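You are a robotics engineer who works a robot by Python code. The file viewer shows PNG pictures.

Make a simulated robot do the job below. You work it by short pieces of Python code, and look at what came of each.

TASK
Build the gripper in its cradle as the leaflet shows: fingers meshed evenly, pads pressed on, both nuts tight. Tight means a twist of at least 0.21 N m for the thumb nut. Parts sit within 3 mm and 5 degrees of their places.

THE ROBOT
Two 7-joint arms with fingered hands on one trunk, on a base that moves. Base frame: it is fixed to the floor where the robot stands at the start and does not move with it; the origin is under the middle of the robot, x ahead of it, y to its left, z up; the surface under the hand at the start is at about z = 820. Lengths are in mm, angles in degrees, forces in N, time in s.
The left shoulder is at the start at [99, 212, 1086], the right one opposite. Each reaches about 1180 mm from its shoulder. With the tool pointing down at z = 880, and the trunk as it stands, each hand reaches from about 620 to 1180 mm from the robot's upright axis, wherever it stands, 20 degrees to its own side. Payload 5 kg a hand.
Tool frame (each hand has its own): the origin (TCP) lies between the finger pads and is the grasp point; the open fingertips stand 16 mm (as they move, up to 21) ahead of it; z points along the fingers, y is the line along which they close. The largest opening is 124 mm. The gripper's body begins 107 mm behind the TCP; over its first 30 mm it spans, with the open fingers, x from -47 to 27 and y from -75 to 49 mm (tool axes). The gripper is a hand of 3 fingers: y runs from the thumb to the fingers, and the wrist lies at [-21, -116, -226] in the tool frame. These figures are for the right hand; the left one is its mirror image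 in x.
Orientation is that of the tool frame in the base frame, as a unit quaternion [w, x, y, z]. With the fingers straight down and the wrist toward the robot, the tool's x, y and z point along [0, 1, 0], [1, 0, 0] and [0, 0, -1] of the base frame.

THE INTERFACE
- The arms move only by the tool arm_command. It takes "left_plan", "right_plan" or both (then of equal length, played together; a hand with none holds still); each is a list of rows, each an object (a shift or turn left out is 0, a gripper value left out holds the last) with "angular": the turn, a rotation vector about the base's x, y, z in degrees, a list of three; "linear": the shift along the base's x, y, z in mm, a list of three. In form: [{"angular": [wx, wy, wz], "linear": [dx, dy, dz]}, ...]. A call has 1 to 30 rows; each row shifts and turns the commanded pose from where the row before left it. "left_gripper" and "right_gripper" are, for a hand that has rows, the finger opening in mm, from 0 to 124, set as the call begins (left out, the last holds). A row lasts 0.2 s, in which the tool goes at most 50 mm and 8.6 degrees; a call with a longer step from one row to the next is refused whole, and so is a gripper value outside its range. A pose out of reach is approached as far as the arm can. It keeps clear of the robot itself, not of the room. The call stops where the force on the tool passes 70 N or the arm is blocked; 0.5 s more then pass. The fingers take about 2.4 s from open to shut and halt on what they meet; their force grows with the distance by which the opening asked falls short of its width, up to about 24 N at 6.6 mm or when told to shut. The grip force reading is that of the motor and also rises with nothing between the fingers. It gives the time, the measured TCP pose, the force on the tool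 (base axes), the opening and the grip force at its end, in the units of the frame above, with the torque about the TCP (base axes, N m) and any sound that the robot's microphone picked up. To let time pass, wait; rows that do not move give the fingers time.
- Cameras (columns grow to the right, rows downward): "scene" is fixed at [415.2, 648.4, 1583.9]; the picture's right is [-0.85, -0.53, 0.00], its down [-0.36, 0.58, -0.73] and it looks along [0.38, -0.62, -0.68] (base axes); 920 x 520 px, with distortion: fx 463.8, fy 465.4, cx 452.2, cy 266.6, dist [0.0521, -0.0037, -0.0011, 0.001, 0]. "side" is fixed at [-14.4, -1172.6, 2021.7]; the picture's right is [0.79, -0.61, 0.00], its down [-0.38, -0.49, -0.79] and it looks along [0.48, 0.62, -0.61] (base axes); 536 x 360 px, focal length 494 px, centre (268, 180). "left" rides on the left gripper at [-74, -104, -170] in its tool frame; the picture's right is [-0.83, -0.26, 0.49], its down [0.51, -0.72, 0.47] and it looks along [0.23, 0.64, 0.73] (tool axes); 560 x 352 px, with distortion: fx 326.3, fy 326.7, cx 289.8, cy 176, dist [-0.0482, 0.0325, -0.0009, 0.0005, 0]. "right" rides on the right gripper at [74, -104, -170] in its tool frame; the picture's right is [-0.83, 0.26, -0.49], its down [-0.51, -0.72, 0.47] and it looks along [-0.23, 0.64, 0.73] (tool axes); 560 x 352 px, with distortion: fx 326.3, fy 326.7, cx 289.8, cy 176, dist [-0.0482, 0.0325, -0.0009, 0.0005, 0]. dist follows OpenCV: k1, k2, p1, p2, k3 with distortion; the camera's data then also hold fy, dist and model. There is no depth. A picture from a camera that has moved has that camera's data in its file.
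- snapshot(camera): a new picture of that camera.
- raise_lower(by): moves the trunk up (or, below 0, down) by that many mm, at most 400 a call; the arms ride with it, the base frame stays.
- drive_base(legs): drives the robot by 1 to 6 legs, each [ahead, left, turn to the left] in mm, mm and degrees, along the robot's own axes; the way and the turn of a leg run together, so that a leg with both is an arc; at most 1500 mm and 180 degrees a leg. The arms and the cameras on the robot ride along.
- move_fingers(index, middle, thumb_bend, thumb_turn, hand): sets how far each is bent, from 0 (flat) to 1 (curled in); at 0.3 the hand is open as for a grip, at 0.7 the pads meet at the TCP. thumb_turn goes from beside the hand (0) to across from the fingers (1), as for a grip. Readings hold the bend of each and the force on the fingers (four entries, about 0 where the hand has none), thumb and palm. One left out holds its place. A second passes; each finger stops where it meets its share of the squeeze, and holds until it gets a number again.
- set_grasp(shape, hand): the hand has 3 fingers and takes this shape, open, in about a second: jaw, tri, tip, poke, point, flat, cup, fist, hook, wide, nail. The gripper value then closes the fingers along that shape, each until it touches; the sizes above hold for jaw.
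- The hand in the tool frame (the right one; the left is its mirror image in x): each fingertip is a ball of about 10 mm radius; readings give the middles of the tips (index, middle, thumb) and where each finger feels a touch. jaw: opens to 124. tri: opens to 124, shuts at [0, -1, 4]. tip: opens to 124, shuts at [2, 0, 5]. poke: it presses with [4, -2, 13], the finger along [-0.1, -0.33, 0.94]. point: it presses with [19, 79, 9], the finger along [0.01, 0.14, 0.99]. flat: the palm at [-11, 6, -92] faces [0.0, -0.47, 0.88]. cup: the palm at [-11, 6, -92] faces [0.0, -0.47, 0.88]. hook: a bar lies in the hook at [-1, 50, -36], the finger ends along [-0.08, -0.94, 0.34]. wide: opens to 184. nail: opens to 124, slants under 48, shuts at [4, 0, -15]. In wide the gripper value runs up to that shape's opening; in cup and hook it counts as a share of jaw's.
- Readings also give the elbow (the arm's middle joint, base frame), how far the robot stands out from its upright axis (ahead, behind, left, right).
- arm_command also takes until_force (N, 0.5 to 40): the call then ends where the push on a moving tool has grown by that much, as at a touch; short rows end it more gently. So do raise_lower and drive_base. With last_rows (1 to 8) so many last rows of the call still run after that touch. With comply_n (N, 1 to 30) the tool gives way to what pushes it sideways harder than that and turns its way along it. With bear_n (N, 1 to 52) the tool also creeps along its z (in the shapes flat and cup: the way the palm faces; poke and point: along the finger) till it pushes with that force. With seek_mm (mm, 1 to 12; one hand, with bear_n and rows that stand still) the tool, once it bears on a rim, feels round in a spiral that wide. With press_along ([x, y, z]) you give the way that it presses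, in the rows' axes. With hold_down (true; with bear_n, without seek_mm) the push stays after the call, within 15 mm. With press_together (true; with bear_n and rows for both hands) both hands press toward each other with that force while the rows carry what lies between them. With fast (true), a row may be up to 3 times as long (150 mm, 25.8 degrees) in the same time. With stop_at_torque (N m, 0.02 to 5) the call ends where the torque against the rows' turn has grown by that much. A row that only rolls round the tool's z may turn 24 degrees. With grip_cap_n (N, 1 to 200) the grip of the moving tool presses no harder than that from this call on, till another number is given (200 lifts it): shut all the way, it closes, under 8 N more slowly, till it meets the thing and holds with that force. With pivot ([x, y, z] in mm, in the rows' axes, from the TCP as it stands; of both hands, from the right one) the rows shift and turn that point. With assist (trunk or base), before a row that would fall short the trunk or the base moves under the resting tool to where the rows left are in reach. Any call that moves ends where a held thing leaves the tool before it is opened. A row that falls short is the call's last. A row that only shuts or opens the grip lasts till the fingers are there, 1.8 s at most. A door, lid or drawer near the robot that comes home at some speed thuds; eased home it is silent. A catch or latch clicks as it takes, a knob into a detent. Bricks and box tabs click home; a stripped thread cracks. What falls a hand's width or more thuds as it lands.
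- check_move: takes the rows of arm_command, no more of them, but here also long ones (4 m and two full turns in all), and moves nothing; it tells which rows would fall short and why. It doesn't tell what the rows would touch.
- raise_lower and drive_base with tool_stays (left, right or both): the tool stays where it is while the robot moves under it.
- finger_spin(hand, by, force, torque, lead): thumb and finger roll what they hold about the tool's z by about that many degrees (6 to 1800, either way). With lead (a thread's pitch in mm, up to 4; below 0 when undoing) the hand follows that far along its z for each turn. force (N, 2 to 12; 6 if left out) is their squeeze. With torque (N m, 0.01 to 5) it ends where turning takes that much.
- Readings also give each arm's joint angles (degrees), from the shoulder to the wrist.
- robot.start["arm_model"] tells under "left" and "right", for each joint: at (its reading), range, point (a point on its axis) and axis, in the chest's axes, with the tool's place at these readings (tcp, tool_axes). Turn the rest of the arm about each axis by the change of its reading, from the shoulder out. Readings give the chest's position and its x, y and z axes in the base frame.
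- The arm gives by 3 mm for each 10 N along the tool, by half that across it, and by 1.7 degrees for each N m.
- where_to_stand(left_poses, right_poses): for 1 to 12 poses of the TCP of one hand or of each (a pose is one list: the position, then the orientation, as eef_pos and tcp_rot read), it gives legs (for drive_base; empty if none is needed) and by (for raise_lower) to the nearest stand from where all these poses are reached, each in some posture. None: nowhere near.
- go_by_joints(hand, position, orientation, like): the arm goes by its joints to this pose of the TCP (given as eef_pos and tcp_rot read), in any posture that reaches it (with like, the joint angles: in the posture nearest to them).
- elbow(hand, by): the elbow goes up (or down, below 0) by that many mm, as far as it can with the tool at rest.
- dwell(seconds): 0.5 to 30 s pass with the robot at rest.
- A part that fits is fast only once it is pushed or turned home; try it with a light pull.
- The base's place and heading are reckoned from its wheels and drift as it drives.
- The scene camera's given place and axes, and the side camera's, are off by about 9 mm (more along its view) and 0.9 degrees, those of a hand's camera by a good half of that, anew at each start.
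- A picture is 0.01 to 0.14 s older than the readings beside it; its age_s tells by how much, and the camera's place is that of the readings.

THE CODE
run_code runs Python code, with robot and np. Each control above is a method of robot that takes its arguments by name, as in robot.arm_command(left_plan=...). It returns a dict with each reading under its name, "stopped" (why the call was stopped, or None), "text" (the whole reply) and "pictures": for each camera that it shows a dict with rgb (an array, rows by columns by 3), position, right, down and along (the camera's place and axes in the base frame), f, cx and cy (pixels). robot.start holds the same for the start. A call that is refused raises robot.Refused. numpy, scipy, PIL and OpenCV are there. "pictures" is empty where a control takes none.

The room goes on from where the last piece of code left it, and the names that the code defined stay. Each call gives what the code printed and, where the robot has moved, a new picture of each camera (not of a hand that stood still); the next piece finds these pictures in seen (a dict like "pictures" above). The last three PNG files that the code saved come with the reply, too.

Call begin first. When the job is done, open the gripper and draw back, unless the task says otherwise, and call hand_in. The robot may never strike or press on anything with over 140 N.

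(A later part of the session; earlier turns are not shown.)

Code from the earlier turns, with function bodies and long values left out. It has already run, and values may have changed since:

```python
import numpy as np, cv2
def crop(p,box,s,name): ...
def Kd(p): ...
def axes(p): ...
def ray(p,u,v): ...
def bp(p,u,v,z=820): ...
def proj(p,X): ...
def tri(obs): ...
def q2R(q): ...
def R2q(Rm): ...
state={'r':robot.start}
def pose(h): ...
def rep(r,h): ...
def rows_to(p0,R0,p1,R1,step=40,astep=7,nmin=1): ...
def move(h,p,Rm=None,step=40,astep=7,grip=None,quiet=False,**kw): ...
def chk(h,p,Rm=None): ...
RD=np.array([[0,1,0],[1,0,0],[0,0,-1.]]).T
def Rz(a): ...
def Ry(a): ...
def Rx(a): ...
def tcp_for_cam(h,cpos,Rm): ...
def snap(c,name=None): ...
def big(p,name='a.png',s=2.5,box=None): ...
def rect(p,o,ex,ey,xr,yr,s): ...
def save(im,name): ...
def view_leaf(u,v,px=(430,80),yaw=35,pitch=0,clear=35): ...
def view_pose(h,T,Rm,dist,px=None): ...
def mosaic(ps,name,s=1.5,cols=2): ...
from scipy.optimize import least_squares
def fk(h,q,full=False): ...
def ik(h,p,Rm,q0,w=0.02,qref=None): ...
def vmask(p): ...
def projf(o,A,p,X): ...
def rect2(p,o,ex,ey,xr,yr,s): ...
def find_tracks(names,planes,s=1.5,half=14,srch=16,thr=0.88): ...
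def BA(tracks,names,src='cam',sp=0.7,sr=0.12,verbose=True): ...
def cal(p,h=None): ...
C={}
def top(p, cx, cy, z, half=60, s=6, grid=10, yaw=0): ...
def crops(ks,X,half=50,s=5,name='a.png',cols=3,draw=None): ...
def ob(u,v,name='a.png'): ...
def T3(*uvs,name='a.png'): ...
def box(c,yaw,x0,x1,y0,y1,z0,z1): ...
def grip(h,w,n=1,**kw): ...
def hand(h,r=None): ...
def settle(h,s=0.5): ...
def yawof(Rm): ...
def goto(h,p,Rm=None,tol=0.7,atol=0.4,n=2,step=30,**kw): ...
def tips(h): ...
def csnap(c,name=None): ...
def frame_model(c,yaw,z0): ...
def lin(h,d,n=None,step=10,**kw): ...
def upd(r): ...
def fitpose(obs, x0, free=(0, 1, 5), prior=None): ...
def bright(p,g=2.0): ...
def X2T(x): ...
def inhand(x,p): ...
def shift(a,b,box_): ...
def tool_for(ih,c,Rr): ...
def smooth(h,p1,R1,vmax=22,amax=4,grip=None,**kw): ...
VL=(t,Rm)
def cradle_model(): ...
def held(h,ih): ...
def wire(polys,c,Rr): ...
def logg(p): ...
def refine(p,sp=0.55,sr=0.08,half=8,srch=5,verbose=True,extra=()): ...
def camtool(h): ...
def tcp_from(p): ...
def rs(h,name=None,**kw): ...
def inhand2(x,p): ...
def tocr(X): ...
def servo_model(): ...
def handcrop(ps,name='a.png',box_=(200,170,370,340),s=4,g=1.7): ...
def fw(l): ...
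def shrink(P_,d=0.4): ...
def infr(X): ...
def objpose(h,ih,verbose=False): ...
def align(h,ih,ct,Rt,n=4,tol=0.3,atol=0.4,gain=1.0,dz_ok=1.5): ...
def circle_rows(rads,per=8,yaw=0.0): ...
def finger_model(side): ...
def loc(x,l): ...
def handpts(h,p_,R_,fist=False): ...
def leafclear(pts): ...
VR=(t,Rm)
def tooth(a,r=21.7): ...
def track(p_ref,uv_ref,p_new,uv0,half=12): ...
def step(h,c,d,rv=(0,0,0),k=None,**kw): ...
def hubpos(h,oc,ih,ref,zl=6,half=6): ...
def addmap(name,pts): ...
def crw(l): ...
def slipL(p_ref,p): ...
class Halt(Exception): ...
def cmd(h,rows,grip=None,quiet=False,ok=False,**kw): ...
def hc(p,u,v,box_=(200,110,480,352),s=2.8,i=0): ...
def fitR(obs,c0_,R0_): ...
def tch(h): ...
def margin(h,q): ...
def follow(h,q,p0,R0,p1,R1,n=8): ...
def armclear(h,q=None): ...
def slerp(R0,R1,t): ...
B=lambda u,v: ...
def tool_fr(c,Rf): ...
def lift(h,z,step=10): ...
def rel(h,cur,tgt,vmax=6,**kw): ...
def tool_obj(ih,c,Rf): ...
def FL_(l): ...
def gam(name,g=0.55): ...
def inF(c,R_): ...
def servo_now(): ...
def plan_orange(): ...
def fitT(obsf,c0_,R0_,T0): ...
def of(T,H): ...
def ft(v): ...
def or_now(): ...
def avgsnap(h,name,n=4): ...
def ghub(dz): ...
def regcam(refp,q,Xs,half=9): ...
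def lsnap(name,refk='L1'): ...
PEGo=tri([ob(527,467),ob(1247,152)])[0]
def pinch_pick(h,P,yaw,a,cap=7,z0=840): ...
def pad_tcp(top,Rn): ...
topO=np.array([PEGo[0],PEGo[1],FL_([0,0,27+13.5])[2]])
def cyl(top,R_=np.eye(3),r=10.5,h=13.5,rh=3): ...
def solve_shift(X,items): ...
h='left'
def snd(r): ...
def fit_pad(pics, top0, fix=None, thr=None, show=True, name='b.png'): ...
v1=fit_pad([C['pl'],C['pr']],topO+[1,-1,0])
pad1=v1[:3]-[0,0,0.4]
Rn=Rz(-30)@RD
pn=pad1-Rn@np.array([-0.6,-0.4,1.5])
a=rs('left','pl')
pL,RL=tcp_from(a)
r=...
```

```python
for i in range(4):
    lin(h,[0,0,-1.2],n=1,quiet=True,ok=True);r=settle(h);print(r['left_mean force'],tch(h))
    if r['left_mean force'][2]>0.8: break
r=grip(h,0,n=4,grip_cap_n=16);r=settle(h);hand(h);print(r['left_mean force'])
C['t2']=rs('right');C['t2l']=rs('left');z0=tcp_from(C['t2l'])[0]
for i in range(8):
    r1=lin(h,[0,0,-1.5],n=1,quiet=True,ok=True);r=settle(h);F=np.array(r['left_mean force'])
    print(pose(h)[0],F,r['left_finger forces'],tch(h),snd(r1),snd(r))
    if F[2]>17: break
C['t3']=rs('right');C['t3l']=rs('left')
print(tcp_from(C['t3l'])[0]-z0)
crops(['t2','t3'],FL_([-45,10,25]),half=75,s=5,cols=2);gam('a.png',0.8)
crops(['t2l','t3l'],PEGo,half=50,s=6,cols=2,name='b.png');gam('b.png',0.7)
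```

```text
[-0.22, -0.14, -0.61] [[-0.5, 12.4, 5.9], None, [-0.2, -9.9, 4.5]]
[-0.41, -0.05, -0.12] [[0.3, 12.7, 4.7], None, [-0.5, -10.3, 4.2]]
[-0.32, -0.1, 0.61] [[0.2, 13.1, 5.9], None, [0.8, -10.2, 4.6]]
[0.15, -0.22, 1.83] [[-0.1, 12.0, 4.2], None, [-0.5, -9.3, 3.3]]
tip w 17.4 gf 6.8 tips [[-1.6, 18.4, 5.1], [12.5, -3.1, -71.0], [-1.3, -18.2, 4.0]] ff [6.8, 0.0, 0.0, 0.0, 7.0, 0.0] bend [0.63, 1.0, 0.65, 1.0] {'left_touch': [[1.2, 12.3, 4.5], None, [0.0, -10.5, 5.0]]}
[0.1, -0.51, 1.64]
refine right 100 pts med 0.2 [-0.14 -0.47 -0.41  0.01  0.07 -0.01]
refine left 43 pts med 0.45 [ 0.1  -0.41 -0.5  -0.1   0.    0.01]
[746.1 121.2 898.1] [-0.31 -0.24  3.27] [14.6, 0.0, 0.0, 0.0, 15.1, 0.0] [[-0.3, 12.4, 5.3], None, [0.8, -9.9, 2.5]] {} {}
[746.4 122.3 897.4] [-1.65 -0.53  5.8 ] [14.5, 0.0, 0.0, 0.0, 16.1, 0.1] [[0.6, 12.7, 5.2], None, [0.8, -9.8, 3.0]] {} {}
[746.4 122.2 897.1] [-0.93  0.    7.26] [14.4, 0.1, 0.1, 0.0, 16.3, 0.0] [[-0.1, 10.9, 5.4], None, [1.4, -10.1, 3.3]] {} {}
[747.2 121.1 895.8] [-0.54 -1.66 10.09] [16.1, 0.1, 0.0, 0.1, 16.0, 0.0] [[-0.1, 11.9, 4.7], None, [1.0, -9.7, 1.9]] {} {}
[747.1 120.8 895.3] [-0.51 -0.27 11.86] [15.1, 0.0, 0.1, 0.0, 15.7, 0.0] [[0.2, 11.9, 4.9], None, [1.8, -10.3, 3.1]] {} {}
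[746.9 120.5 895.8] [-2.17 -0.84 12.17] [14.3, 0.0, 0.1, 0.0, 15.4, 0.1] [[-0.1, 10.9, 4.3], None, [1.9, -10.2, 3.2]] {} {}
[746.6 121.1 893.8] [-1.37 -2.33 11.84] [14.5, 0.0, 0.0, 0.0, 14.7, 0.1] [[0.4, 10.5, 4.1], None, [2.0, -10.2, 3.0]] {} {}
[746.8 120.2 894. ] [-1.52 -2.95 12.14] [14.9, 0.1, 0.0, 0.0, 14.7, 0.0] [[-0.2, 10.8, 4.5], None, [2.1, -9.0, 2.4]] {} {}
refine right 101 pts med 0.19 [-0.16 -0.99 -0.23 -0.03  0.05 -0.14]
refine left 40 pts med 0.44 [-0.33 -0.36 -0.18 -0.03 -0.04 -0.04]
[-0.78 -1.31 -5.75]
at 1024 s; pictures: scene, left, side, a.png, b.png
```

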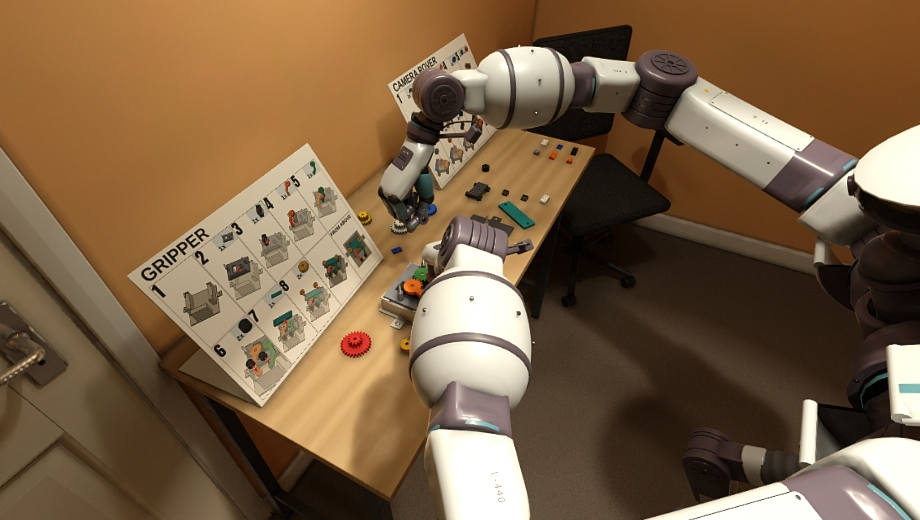

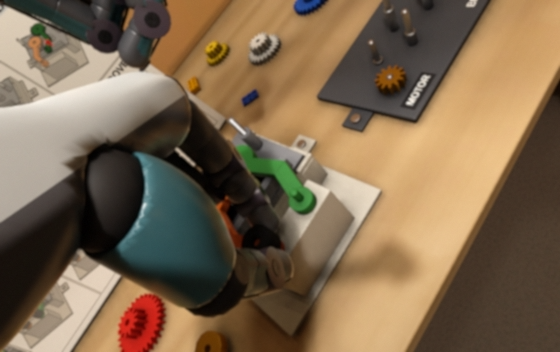

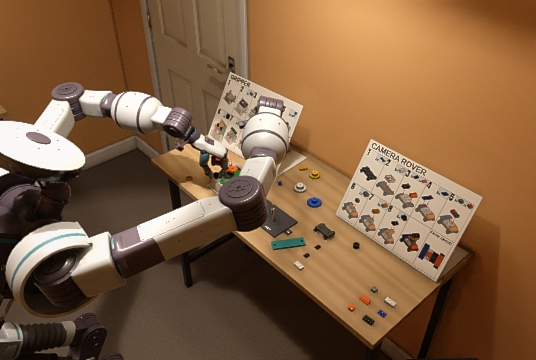

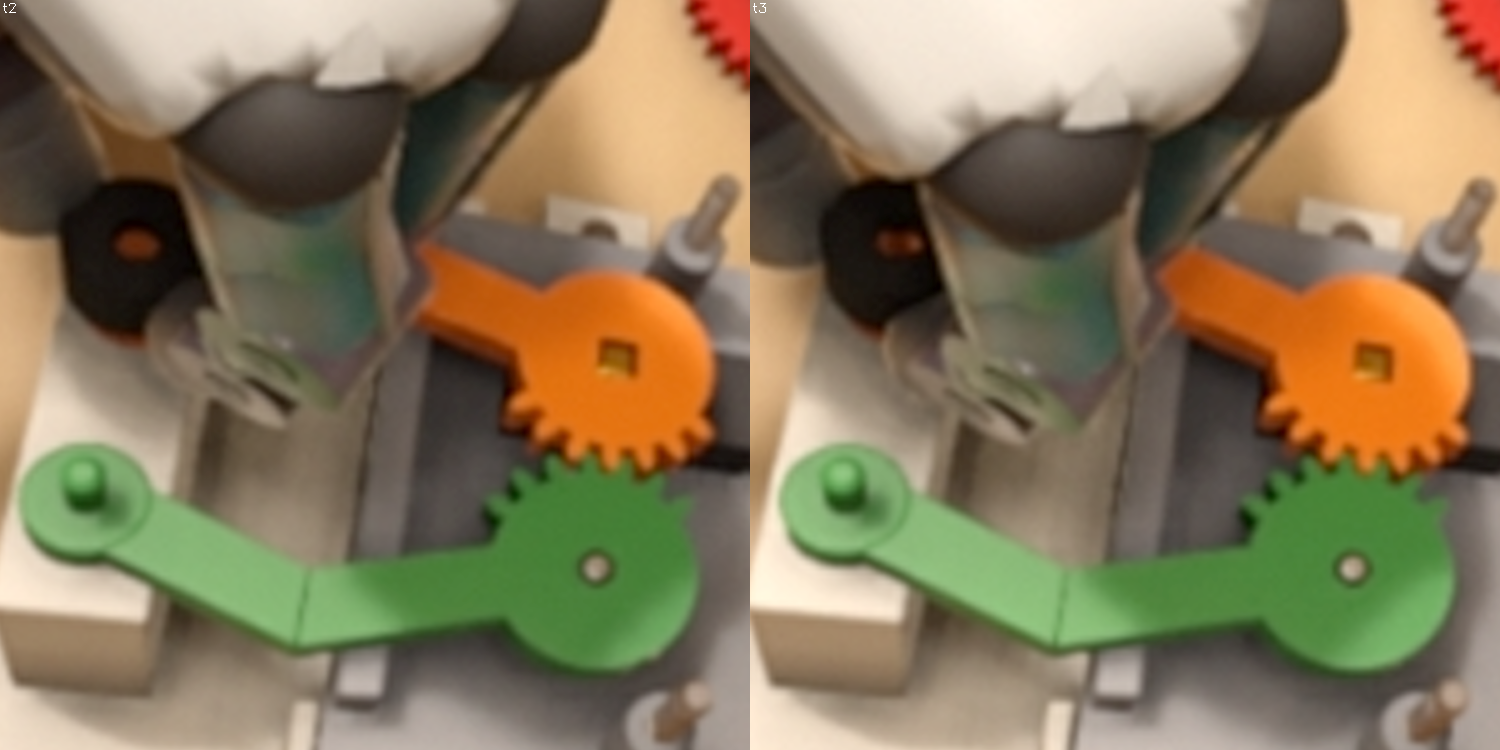

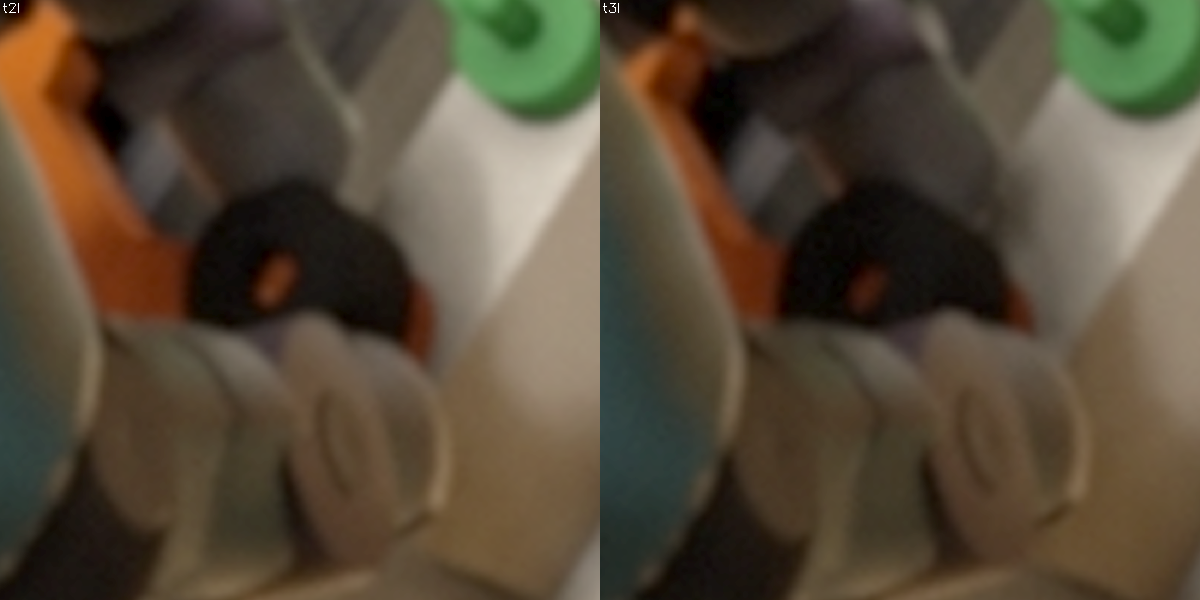

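```python
for i in range(8):
    lin(h,[0,0,1.5],n=1,quiet=True,ok=True);r=settle(h);F=np.array(r['left_mean force']);print(F)
    if F[2]<2: break
r=grip(h,28,n=4,grip_cap_n=200,ok=True);hand(h);r=settle(h);print(r['left_mean force'])
lift(h,960,step=8);settle(h);assert pose(h)[0][2]>955
r=upd(robot.set_grasp(shape='poke',hand='left'));r=settle(h)
C['pr']=rs('right');C['pl']=rs('left')
v2=fit_pad([C['pl'],C['pr']],v1[:3],fix=(10.6,14.5))
crops(['pr','pl'],FL_([-45,10,25]),half=75,s=5,cols=2);gam('a.png',0.8)
```

```text
[-2.35 -3.13 10.04]
[-2.38 -1.74  8.73]
[-2.12 -1.41  4.78]
[-2.78 -1.1   3.2 ]
[-2.51 -0.56  1.83]
tip w 30.3 gf 0.1 tips [[-1.7, 23.4, 5.4], [12.8, -4.9, -58.0], [-0.5, -24.9, 2.7]] ff [0.1, 0.1, 0.1, 0.0, 0.2, 0.0] bend [0.61, 0.94, 0.6, 1.0] {}
[0.19, -0.06, 0.06]
refine right 101 pts med 0.2 [ 0.29  0.19 -1.15 -0.05  0.02 -0.08]
refine left 42 pts med 0.35 [-0.76  0.29  0.02 -0.05  0.01  0.02]
pad fit [748.59 125.4  897.57  10.62  14.5 ] res 0.24331088944721557 [60, 60]
at 1036 s; pictures: scene, left, side, b.png, a.png
```

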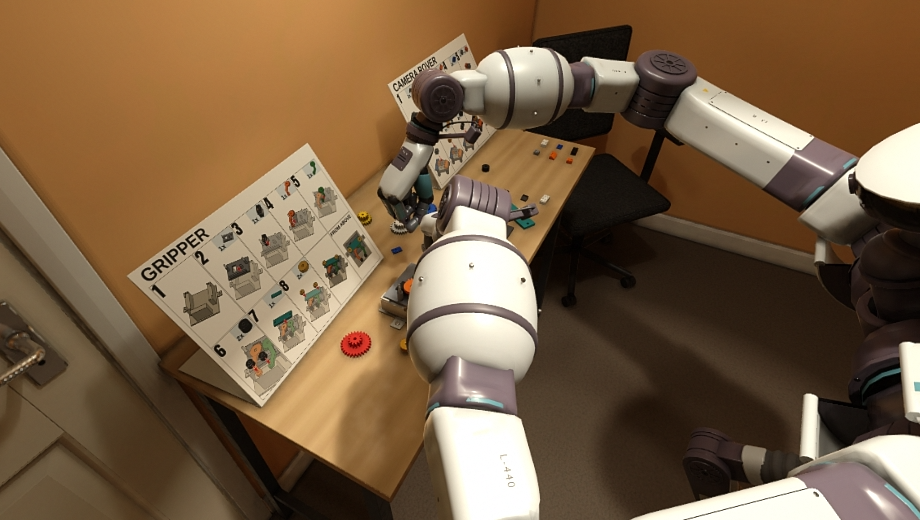

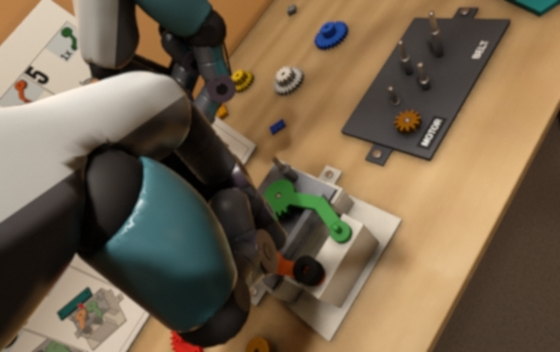

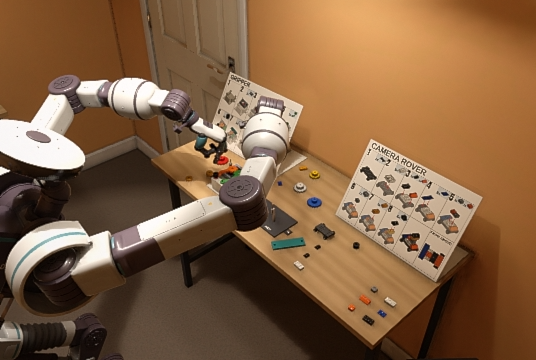

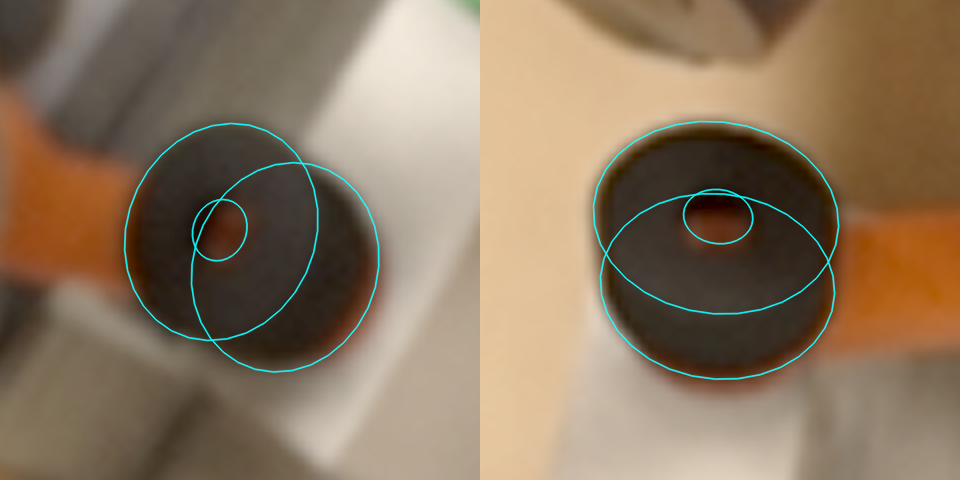

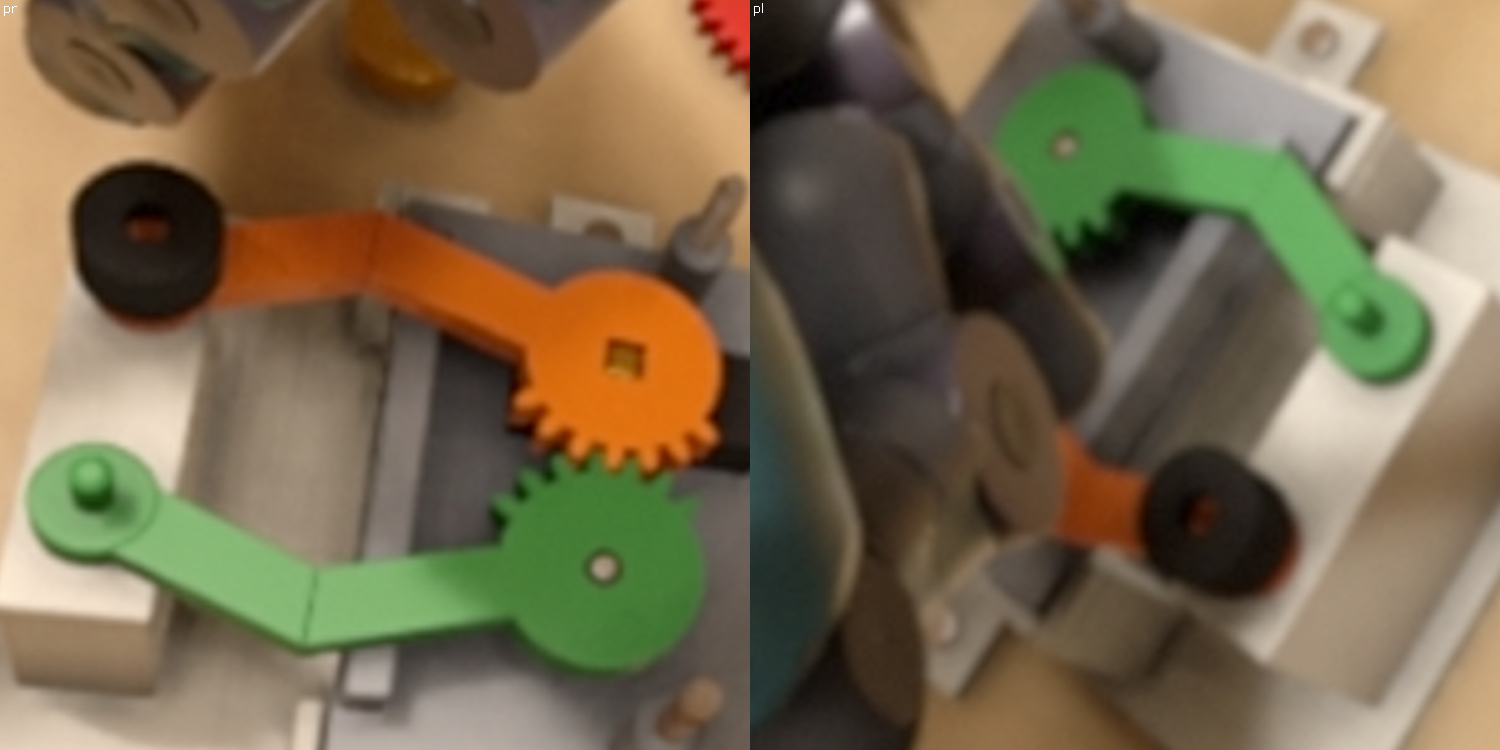

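```python
PK=np.array([-7.0,4.6,15.0])
def poke_press(h,top,Fmax,obs,stepz=2.0):
    s_=1 if h=='left' else -1
    pk=PK*[s_,1,1]
    a=rs(h);pL,RL=tcp_from(a)
    tgt=np.array(top)+[0,0,6]-RL@pk
    d=tgt-pL
    if np.linalg.norm(d[:2])>1: lin(h,[d[0],d[1],0],step=8,quiet=True,until_force=2)
    lin(h,[0,0,d[2]],step=8,quiet=True,until_force=2);r=settle(h)
    a=rs(h);pL,RL=tcp_from(a);print('off',pL-tgt)
    lin(h,[*(tgt-pL)[:2],-2],n=1,quiet=True)
    zc=0;log=[]
    for i in range(30):
        dz=1.5 if not log or log[-1][1]<1 else stepz
        r1=lin(h,[0,0,-dz],n=1,quiet=True);zc-=dz;r=settle(h);F=np.array(r[h+'_mean force'])
        log.append((zc,F[2],csnap(obs) if F[2]>1 else None))
        print(round(zc,1),pose(h)[0],F,tch(h),snd(r1),snd(r))
        if F[2]>Fmax or np.hypot(F[0],F[1])>5: break
    return log
log=poke_press('left',v2[:3],18,'right')
ks=[l[2] for l in log if l[2] is not None]
crops([ks[0],ks[-1]],FL_([-45,10,25]),half=75,s=5,cols=2);gam('a.png',0.8)
```

```text
refine left 42 pts med 0.38 [-0.76  0.27  0.03 -0.05  0.01  0.02]
refine left 44 pts med 0.43 [ 0.21  0.29  0.21 -0.04 -0.06  0.04]
off [ 0.35  0.27 -0.05]
-1.5 [746.7 133.5 914.7] [ 0.05 -0.24  0.  ] None {} {}
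-3.0 [746.1 132.1 913.9] [ 0.19  0.18 -0.36] None {} {}
-4.5 [746.3 132.  913.3] [0.89 0.41 2.94] [[-3.5, 4.3, 13.2], None, None] {} {}
-6.5 [746.8 131.6 912.7] [0.18 0.76 6.32] [[-3.4, 3.4, 13.5], None, None] {} {}
-8.5 [747.6 131.9 912. ] [-0.36  0.48  8.74] [[-3.3, 2.8, 13.0], None, None] {} {}
-10.5 [747.7 131.6 912.1] [ 2.39  0.12 11.69] [[-3.9, 0.6, 13.5], None, None] {} {}
-12.5 [745.8 132.6 907.4] [-1.01  0.14  7.87] [[-7.7, -9.1, 8.6], None, None] {} {}
-14.5 [747.  131.7 911.5] [-0.68 -0.21 15.99] [[-2.7, 2.5, 12.9], None, None] {} {}
-16.5 [745.  131.6 910.5] [-2.01  1.16 19.7 ] [[-3.1, 3.2, 13.6], None, None] {} {}
at 1050 s; pictures: scene, left, side, a.png
```

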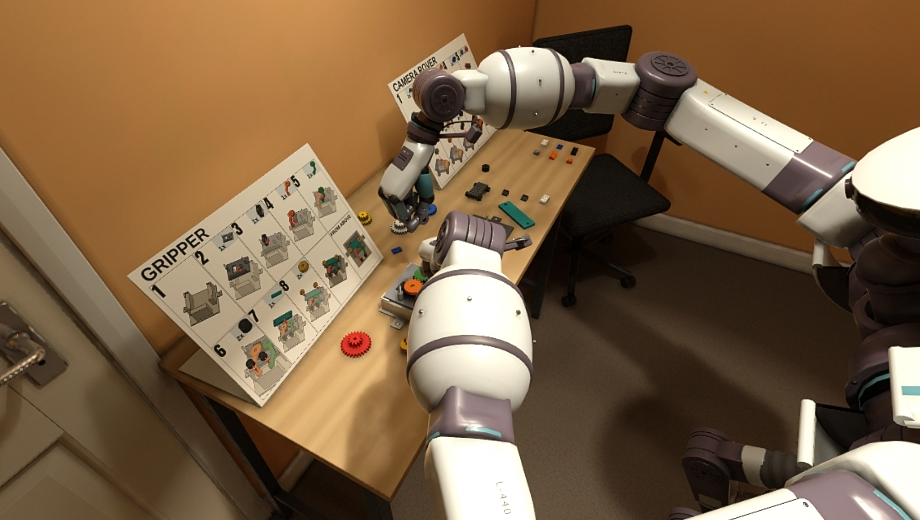

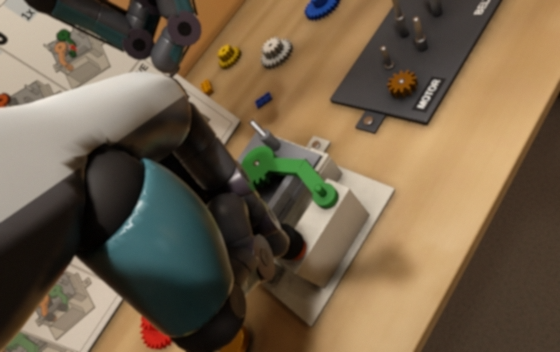

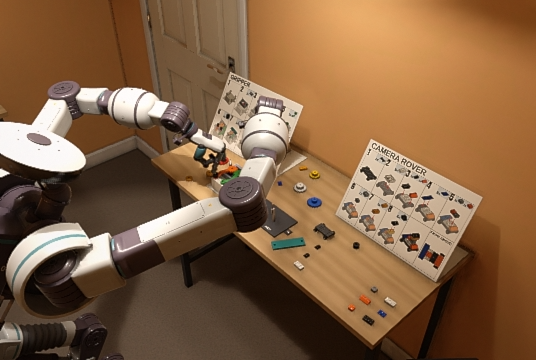

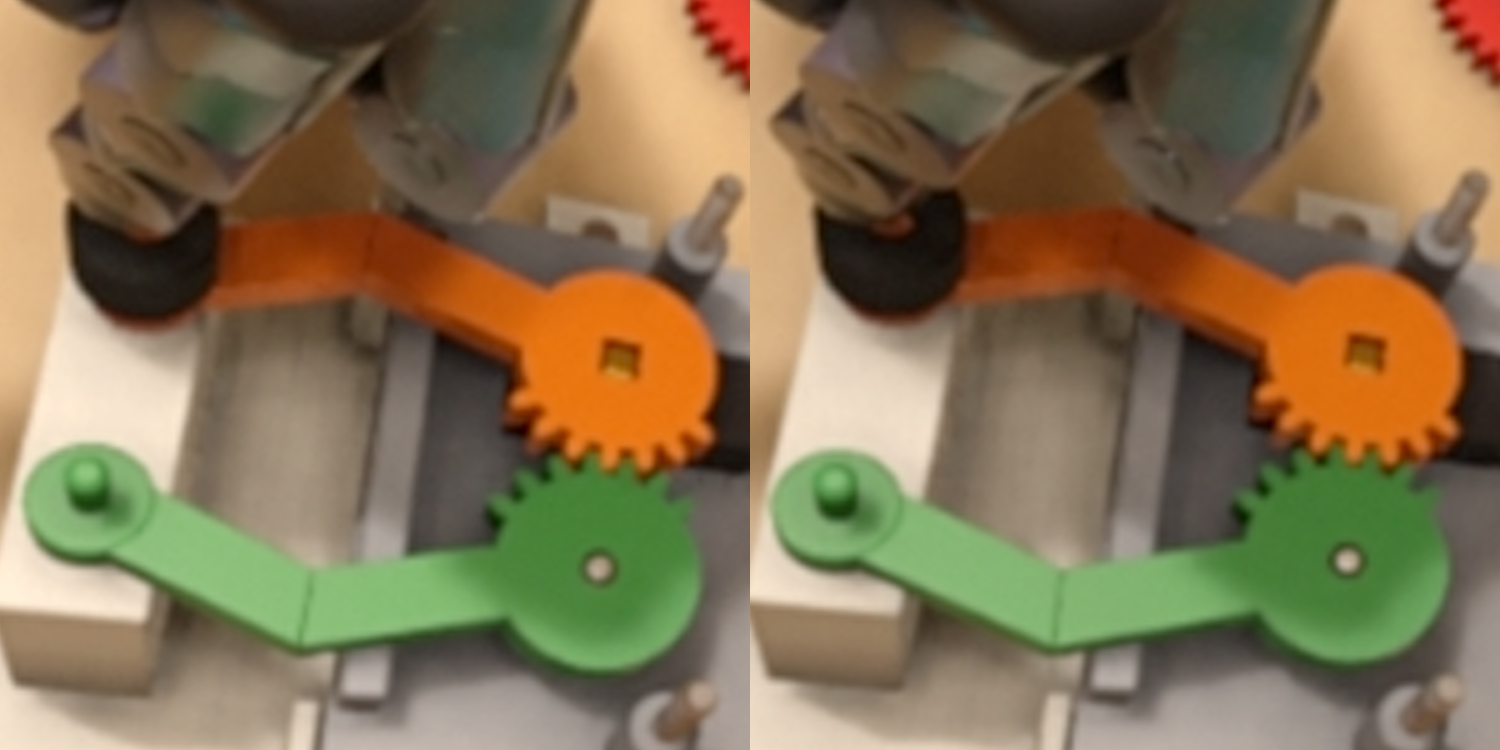

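```python
crops(ks[1:],FL_([-45,10,25]),half=75,s=3,cols=3);gam('a.png',0.8)
r=settle(h);print(r['left_mean force'],tch(h),pose(h)[0])
```

```text
[-1.88, 0.68, 20.07] [[-3.1, 3.5, 13.3], None, None] [746.8 130.5 911.5]
at 1051 s; pictures: scene, side, a.png
```

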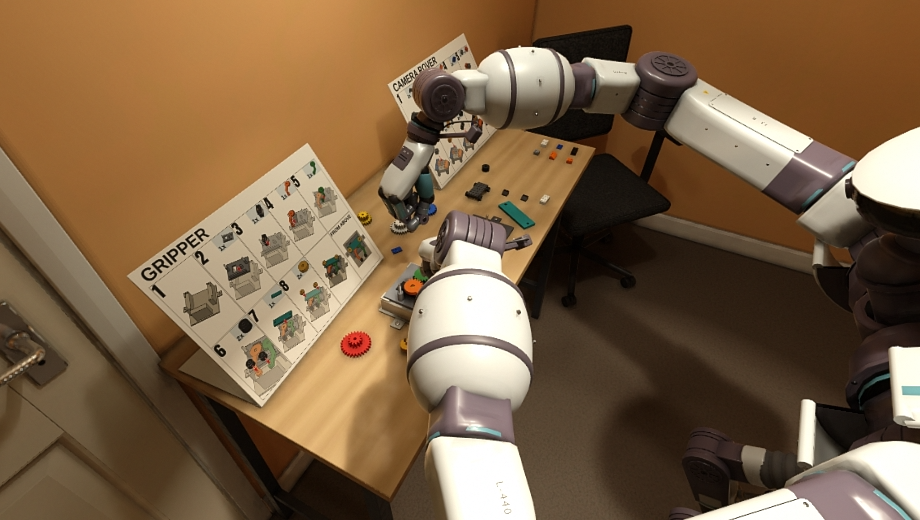

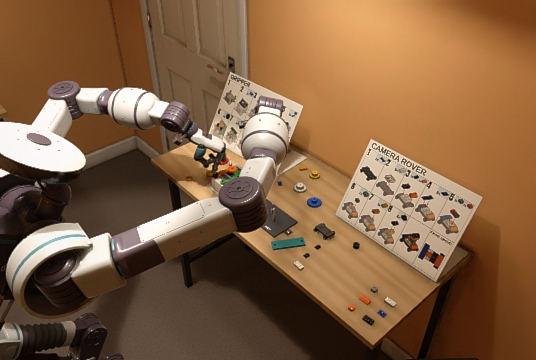

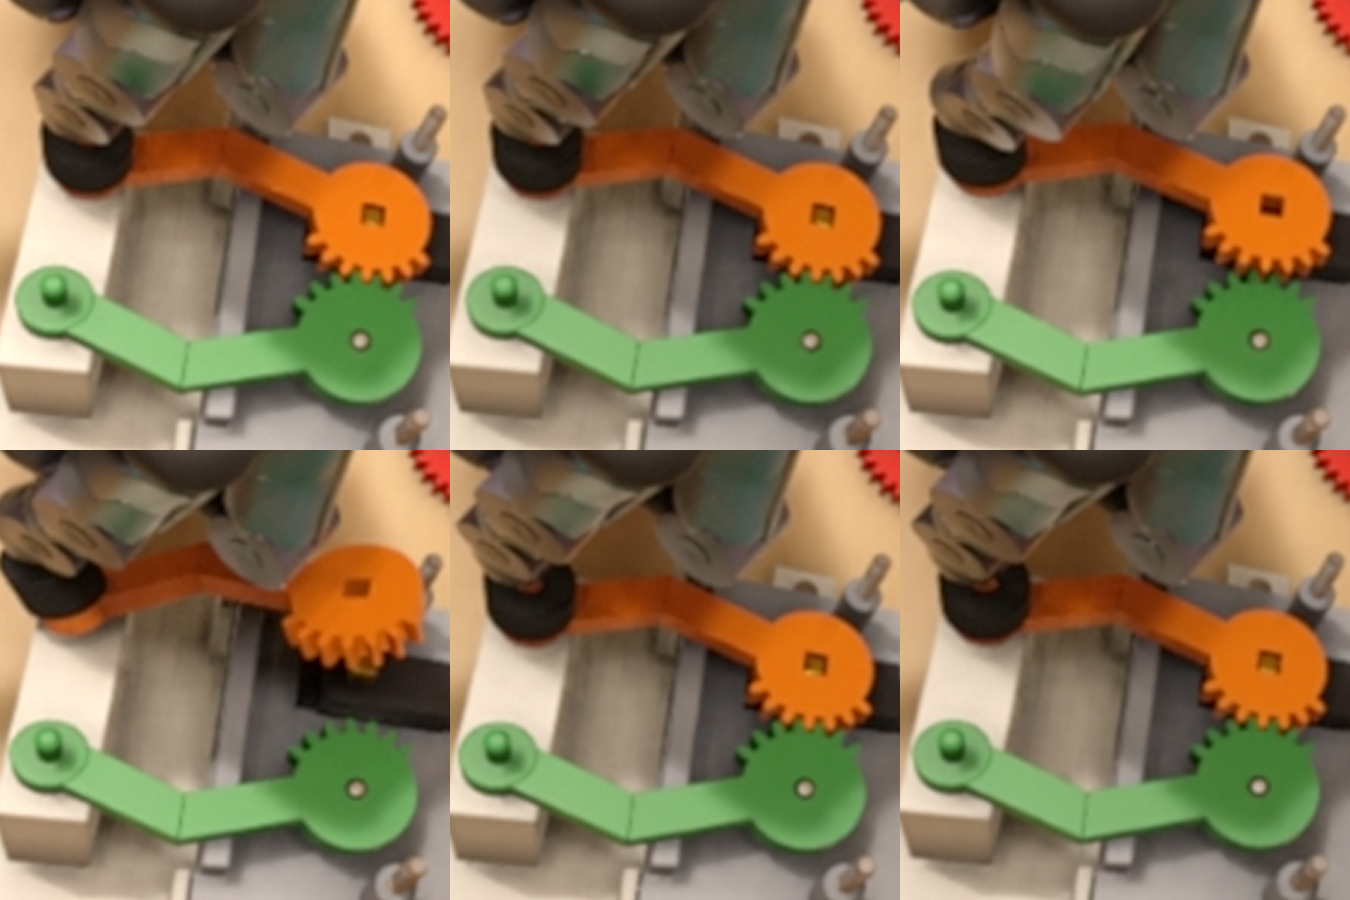

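```python
C['tilt']=ks[4]
pics=[]
for i in range(14):
    F=np.array(state['r']['left_mean force'])
    dx=np.clip((F[0]+0.08*F[2])*0.3,-0.4,0.6);dy=np.clip(F[1]*0.2,-0.3,0.3)
    lin(h,[dx,dy,1.6],n=2,quiet=True);r=settle(h);F=np.array(r['left_mean force']);print(pose(h)[0],F,tch(h))
    pics.append(csnap('right'))
    if F[2]<0.5 and not tch(h): break
lift(h,960,step=8);settle(h)
C['pr']=rs('right');C['pl']=rs('left')
v3=fit_pad([C['pl'],C['pr']],v2[:3],fix=(10.6,14.5));print(infr(v3[:3]))
crops(['pr','pl'],FL_([-45,10,25]),half=75,s=5,cols=2);gam('a.png',0.8)
crops(['tilt'],v2[:3]-[0,0,8],half=40,s=10,cols=1,name='c.png');gam('c.png',0.55)
```

```text
[745.1 131.5 911.9] [-5.54  1.15 19.34] [[-3.2, 3.3, 13.3], None, None]
[744.4 132.6 911.7] [-5.25  0.76 16.53] [[-3.1, 6.4, 13.8], None, None]
[745.8 132.7 913.3] [-3.15 -0.89 15.69] [[-2.3, 5.1, 13.9], None, None]
[746.  132.5 913.7] [-0.99 -0.01 11.86] [[-1.7, 5.9, 15.0], None, None]
[747.5 132.5 911.1] [ 3.41 -1.24  6.24] [[-5.3, -3.3, 11.5], None, None]
[747.4 132.2 909.5] [ 2.67 -0.07  1.74] [[-7.9, -7.1, 11.3], None, None]
[746.3 133.1 913.4] [-1.35  0.29  3.77] None
[746.7 133.2 913.5] [ 0.07 -0.41  2.17] [[-2.6, 5.9, 15.0], None, None]
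[746.  132.7 913.9] [ 0.39 -0.03 -0.04] None
refine right 100 pts med 0.22 [ 0.62 -1.09 -0.79 -0.1  -0.02 -0.1 ]
refine left 42 pts med 0.41 [ 0.56 -0.42  0.11 -0.03 -0.07 -0.05]
pad fit [748.32 125.47 897.84  10.61  14.5 ] res 0.25245047312580127 [44, 60]
[-82.21  22.32  41.34]
at 1066 s; pictures: scene, left, side, b.png, a.png, c.png
```

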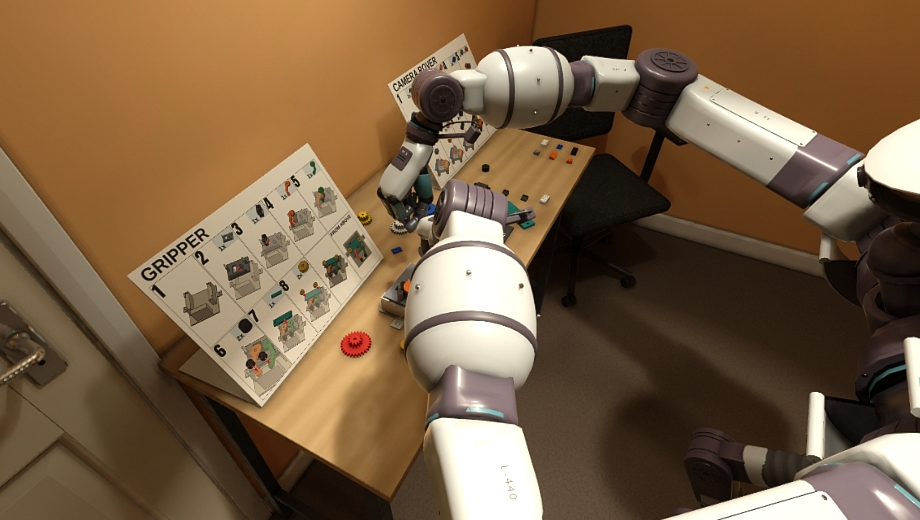

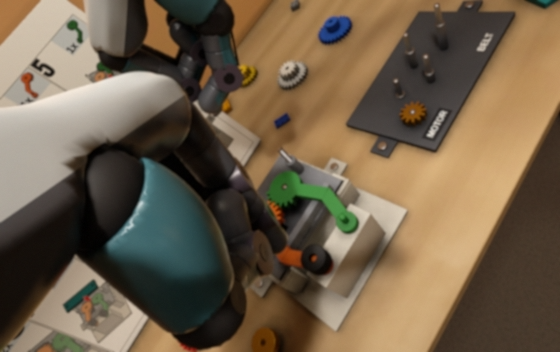

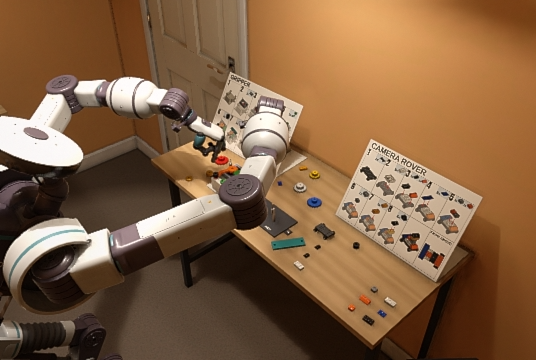

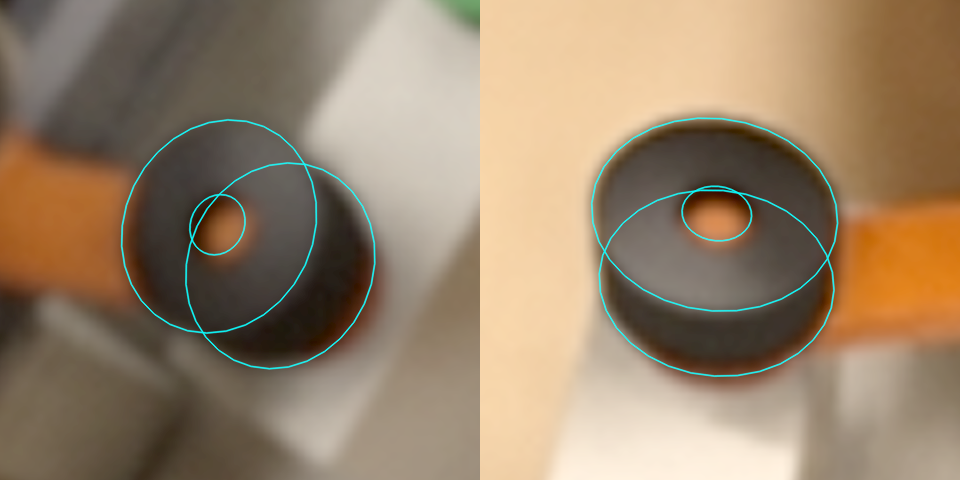

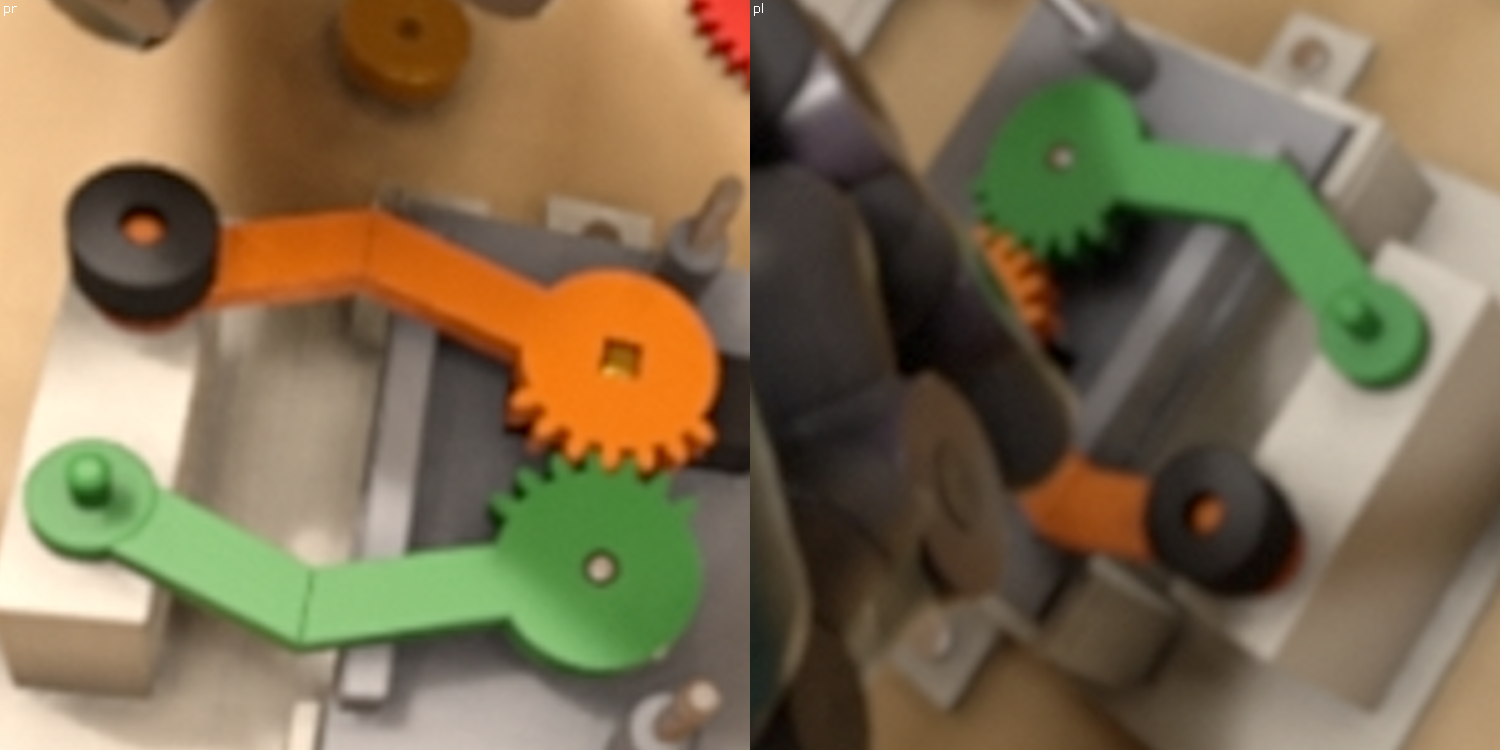

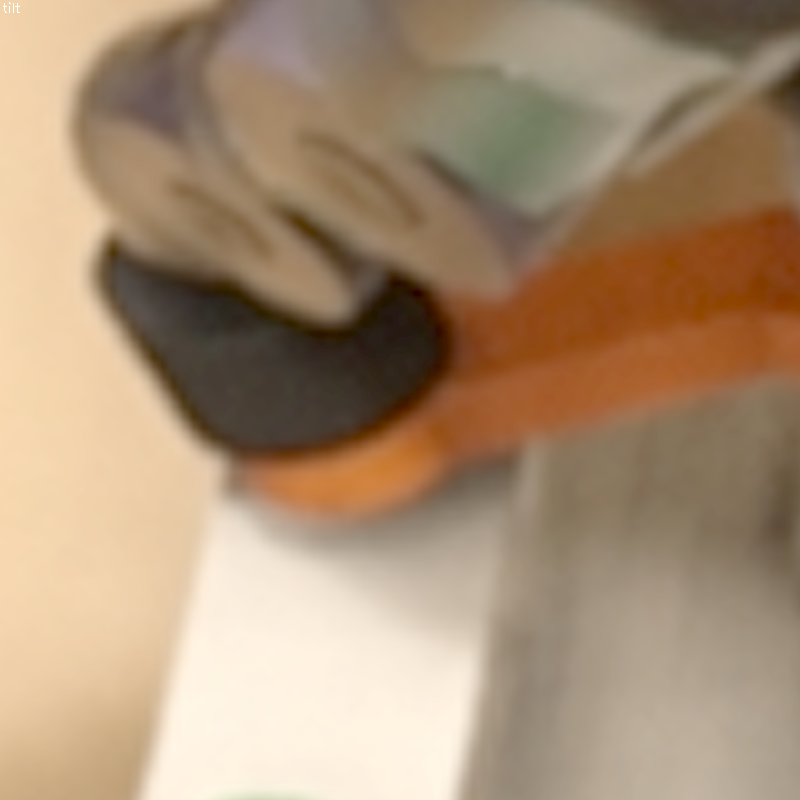

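```python
print(VL,VR)
print(state['r']['left_joint angles'],state['r']['right_joint angles'])
crops(pics[3:8],FL_([-45,10,25]),half=75,s=3,cols=3);gam('a.png',0.8)
```

```text
(array([836.79, 275.78, 916.  ]), array([[ 0.82,  0.57,  0.05],
       [ 0.57, -0.82, -0.07],
       [ 0.  ,  0.09, -1.  ]])) (array([942.79,  15.41, 954.08]), array([[-0.98,  0.17, -0.03],
       [ 0.17,  0.97, -0.17],
       [ 0.  , -0.17, -0.98]]))
[135.9, 53.1, -91.2, 112.9, 78.8, -62.7, 34.5] [136.3, 20.7, -94.8, 68.5, 111.4, -66.0, -24.8]
at 1066 s; pictures: a.png
```

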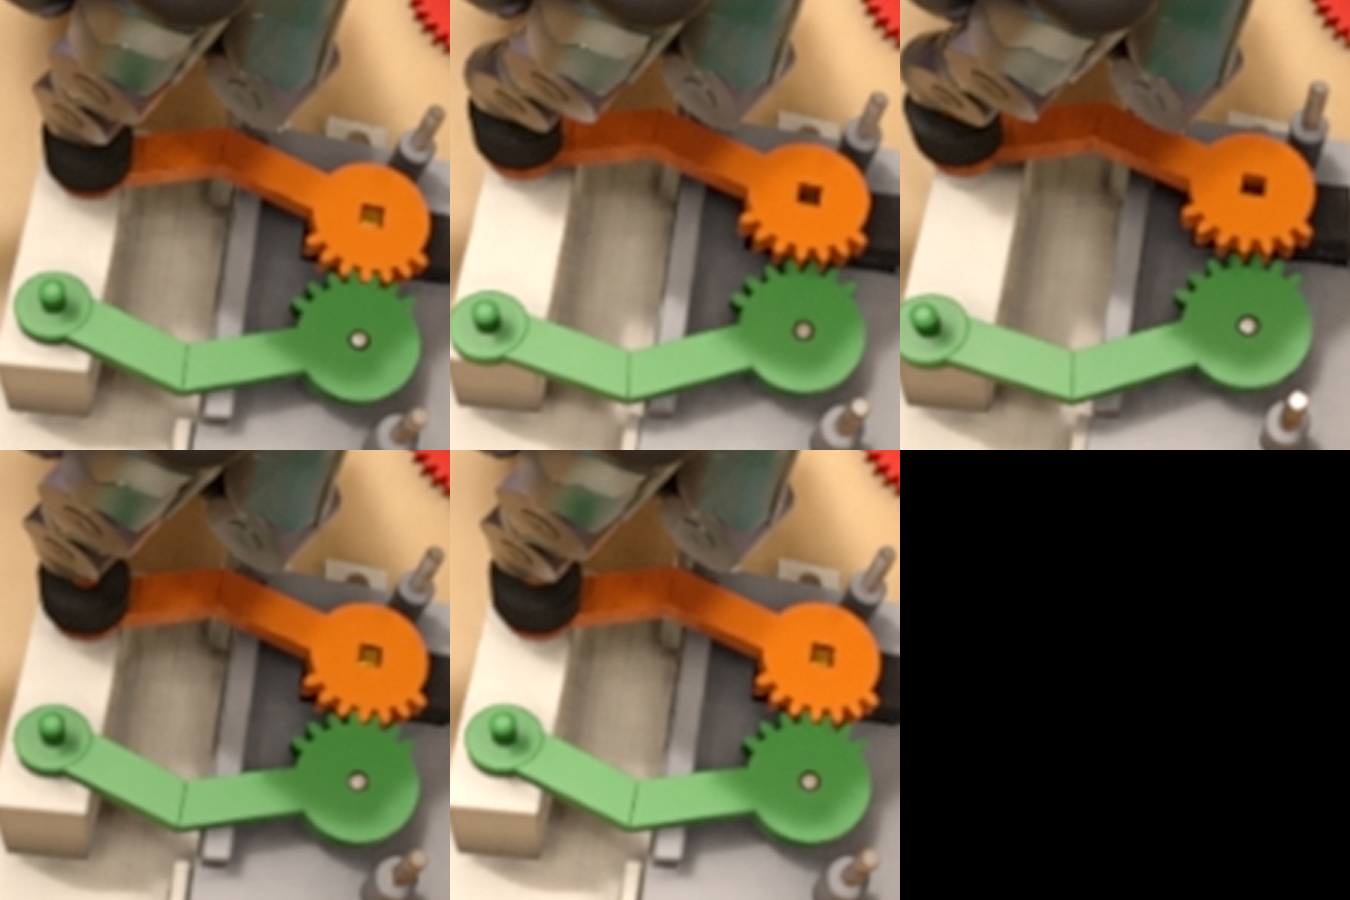

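```python
feat={'pin':[-6,-20,27],'shaft':[-5.7,20,27],'studR':[7.2,-47,49],'studL':[7.2,47,49],'postR':[7.2,-47,26],'postL':[7.2,47,26],'rail':[-44,-40,19],'gpeg':[-84.1,-21.2,35],'blockR':[-92,-38,19],'stopRR':[37,-52,3],'stopFR':[-50,-52,3],'servo':[20,20,15],'tabR':[-10,-80,-33]}
q=avgsnap('right','pr')
for k,l in feat.items():
    X=FL_(l);u0=proj(C['t0'],X)[0];u,c_=track(C['t0'],u0,q,proj(q,X)[0],half=7)
    print(k,(u-proj(q,X)[0]).round(2),round(c_,3))
crops(['t0','pr'],FL_([-25,0,15]),half=110,s=3,cols=2,draw=[[FL_(l)] for l in feat.values()]);gam('a.png',0.8)
```

```text
refine right 100 pts med 0.22 [ 0.62 -1.1  -0.78 -0.1  -0.02 -0.1 ]
pin [ 0.75 -0.32] 0.949
shaft [ 0.46 -1.  ] 0.964
studR [-0.2 -0.3] 0.58
studL [-0.35 -0.47] 0.881
postR [ 0.5  -0.33] 0.977
postL [-0.63 -1.13] 0.931
rail [ 0.64 -0.86] 0.975
gpeg [ 0.89 -1.43] 0.999
blockR [1.68 1.56] 0.743
stopRR [ 0.52 -0.18] 0.903
stopFR [-0.32 -0.81] 0.963
servo [ 1.1  -0.59] 0.777
tabR [-0.21 -0.26] 0.992
at 1066 s; pictures: a.png
```

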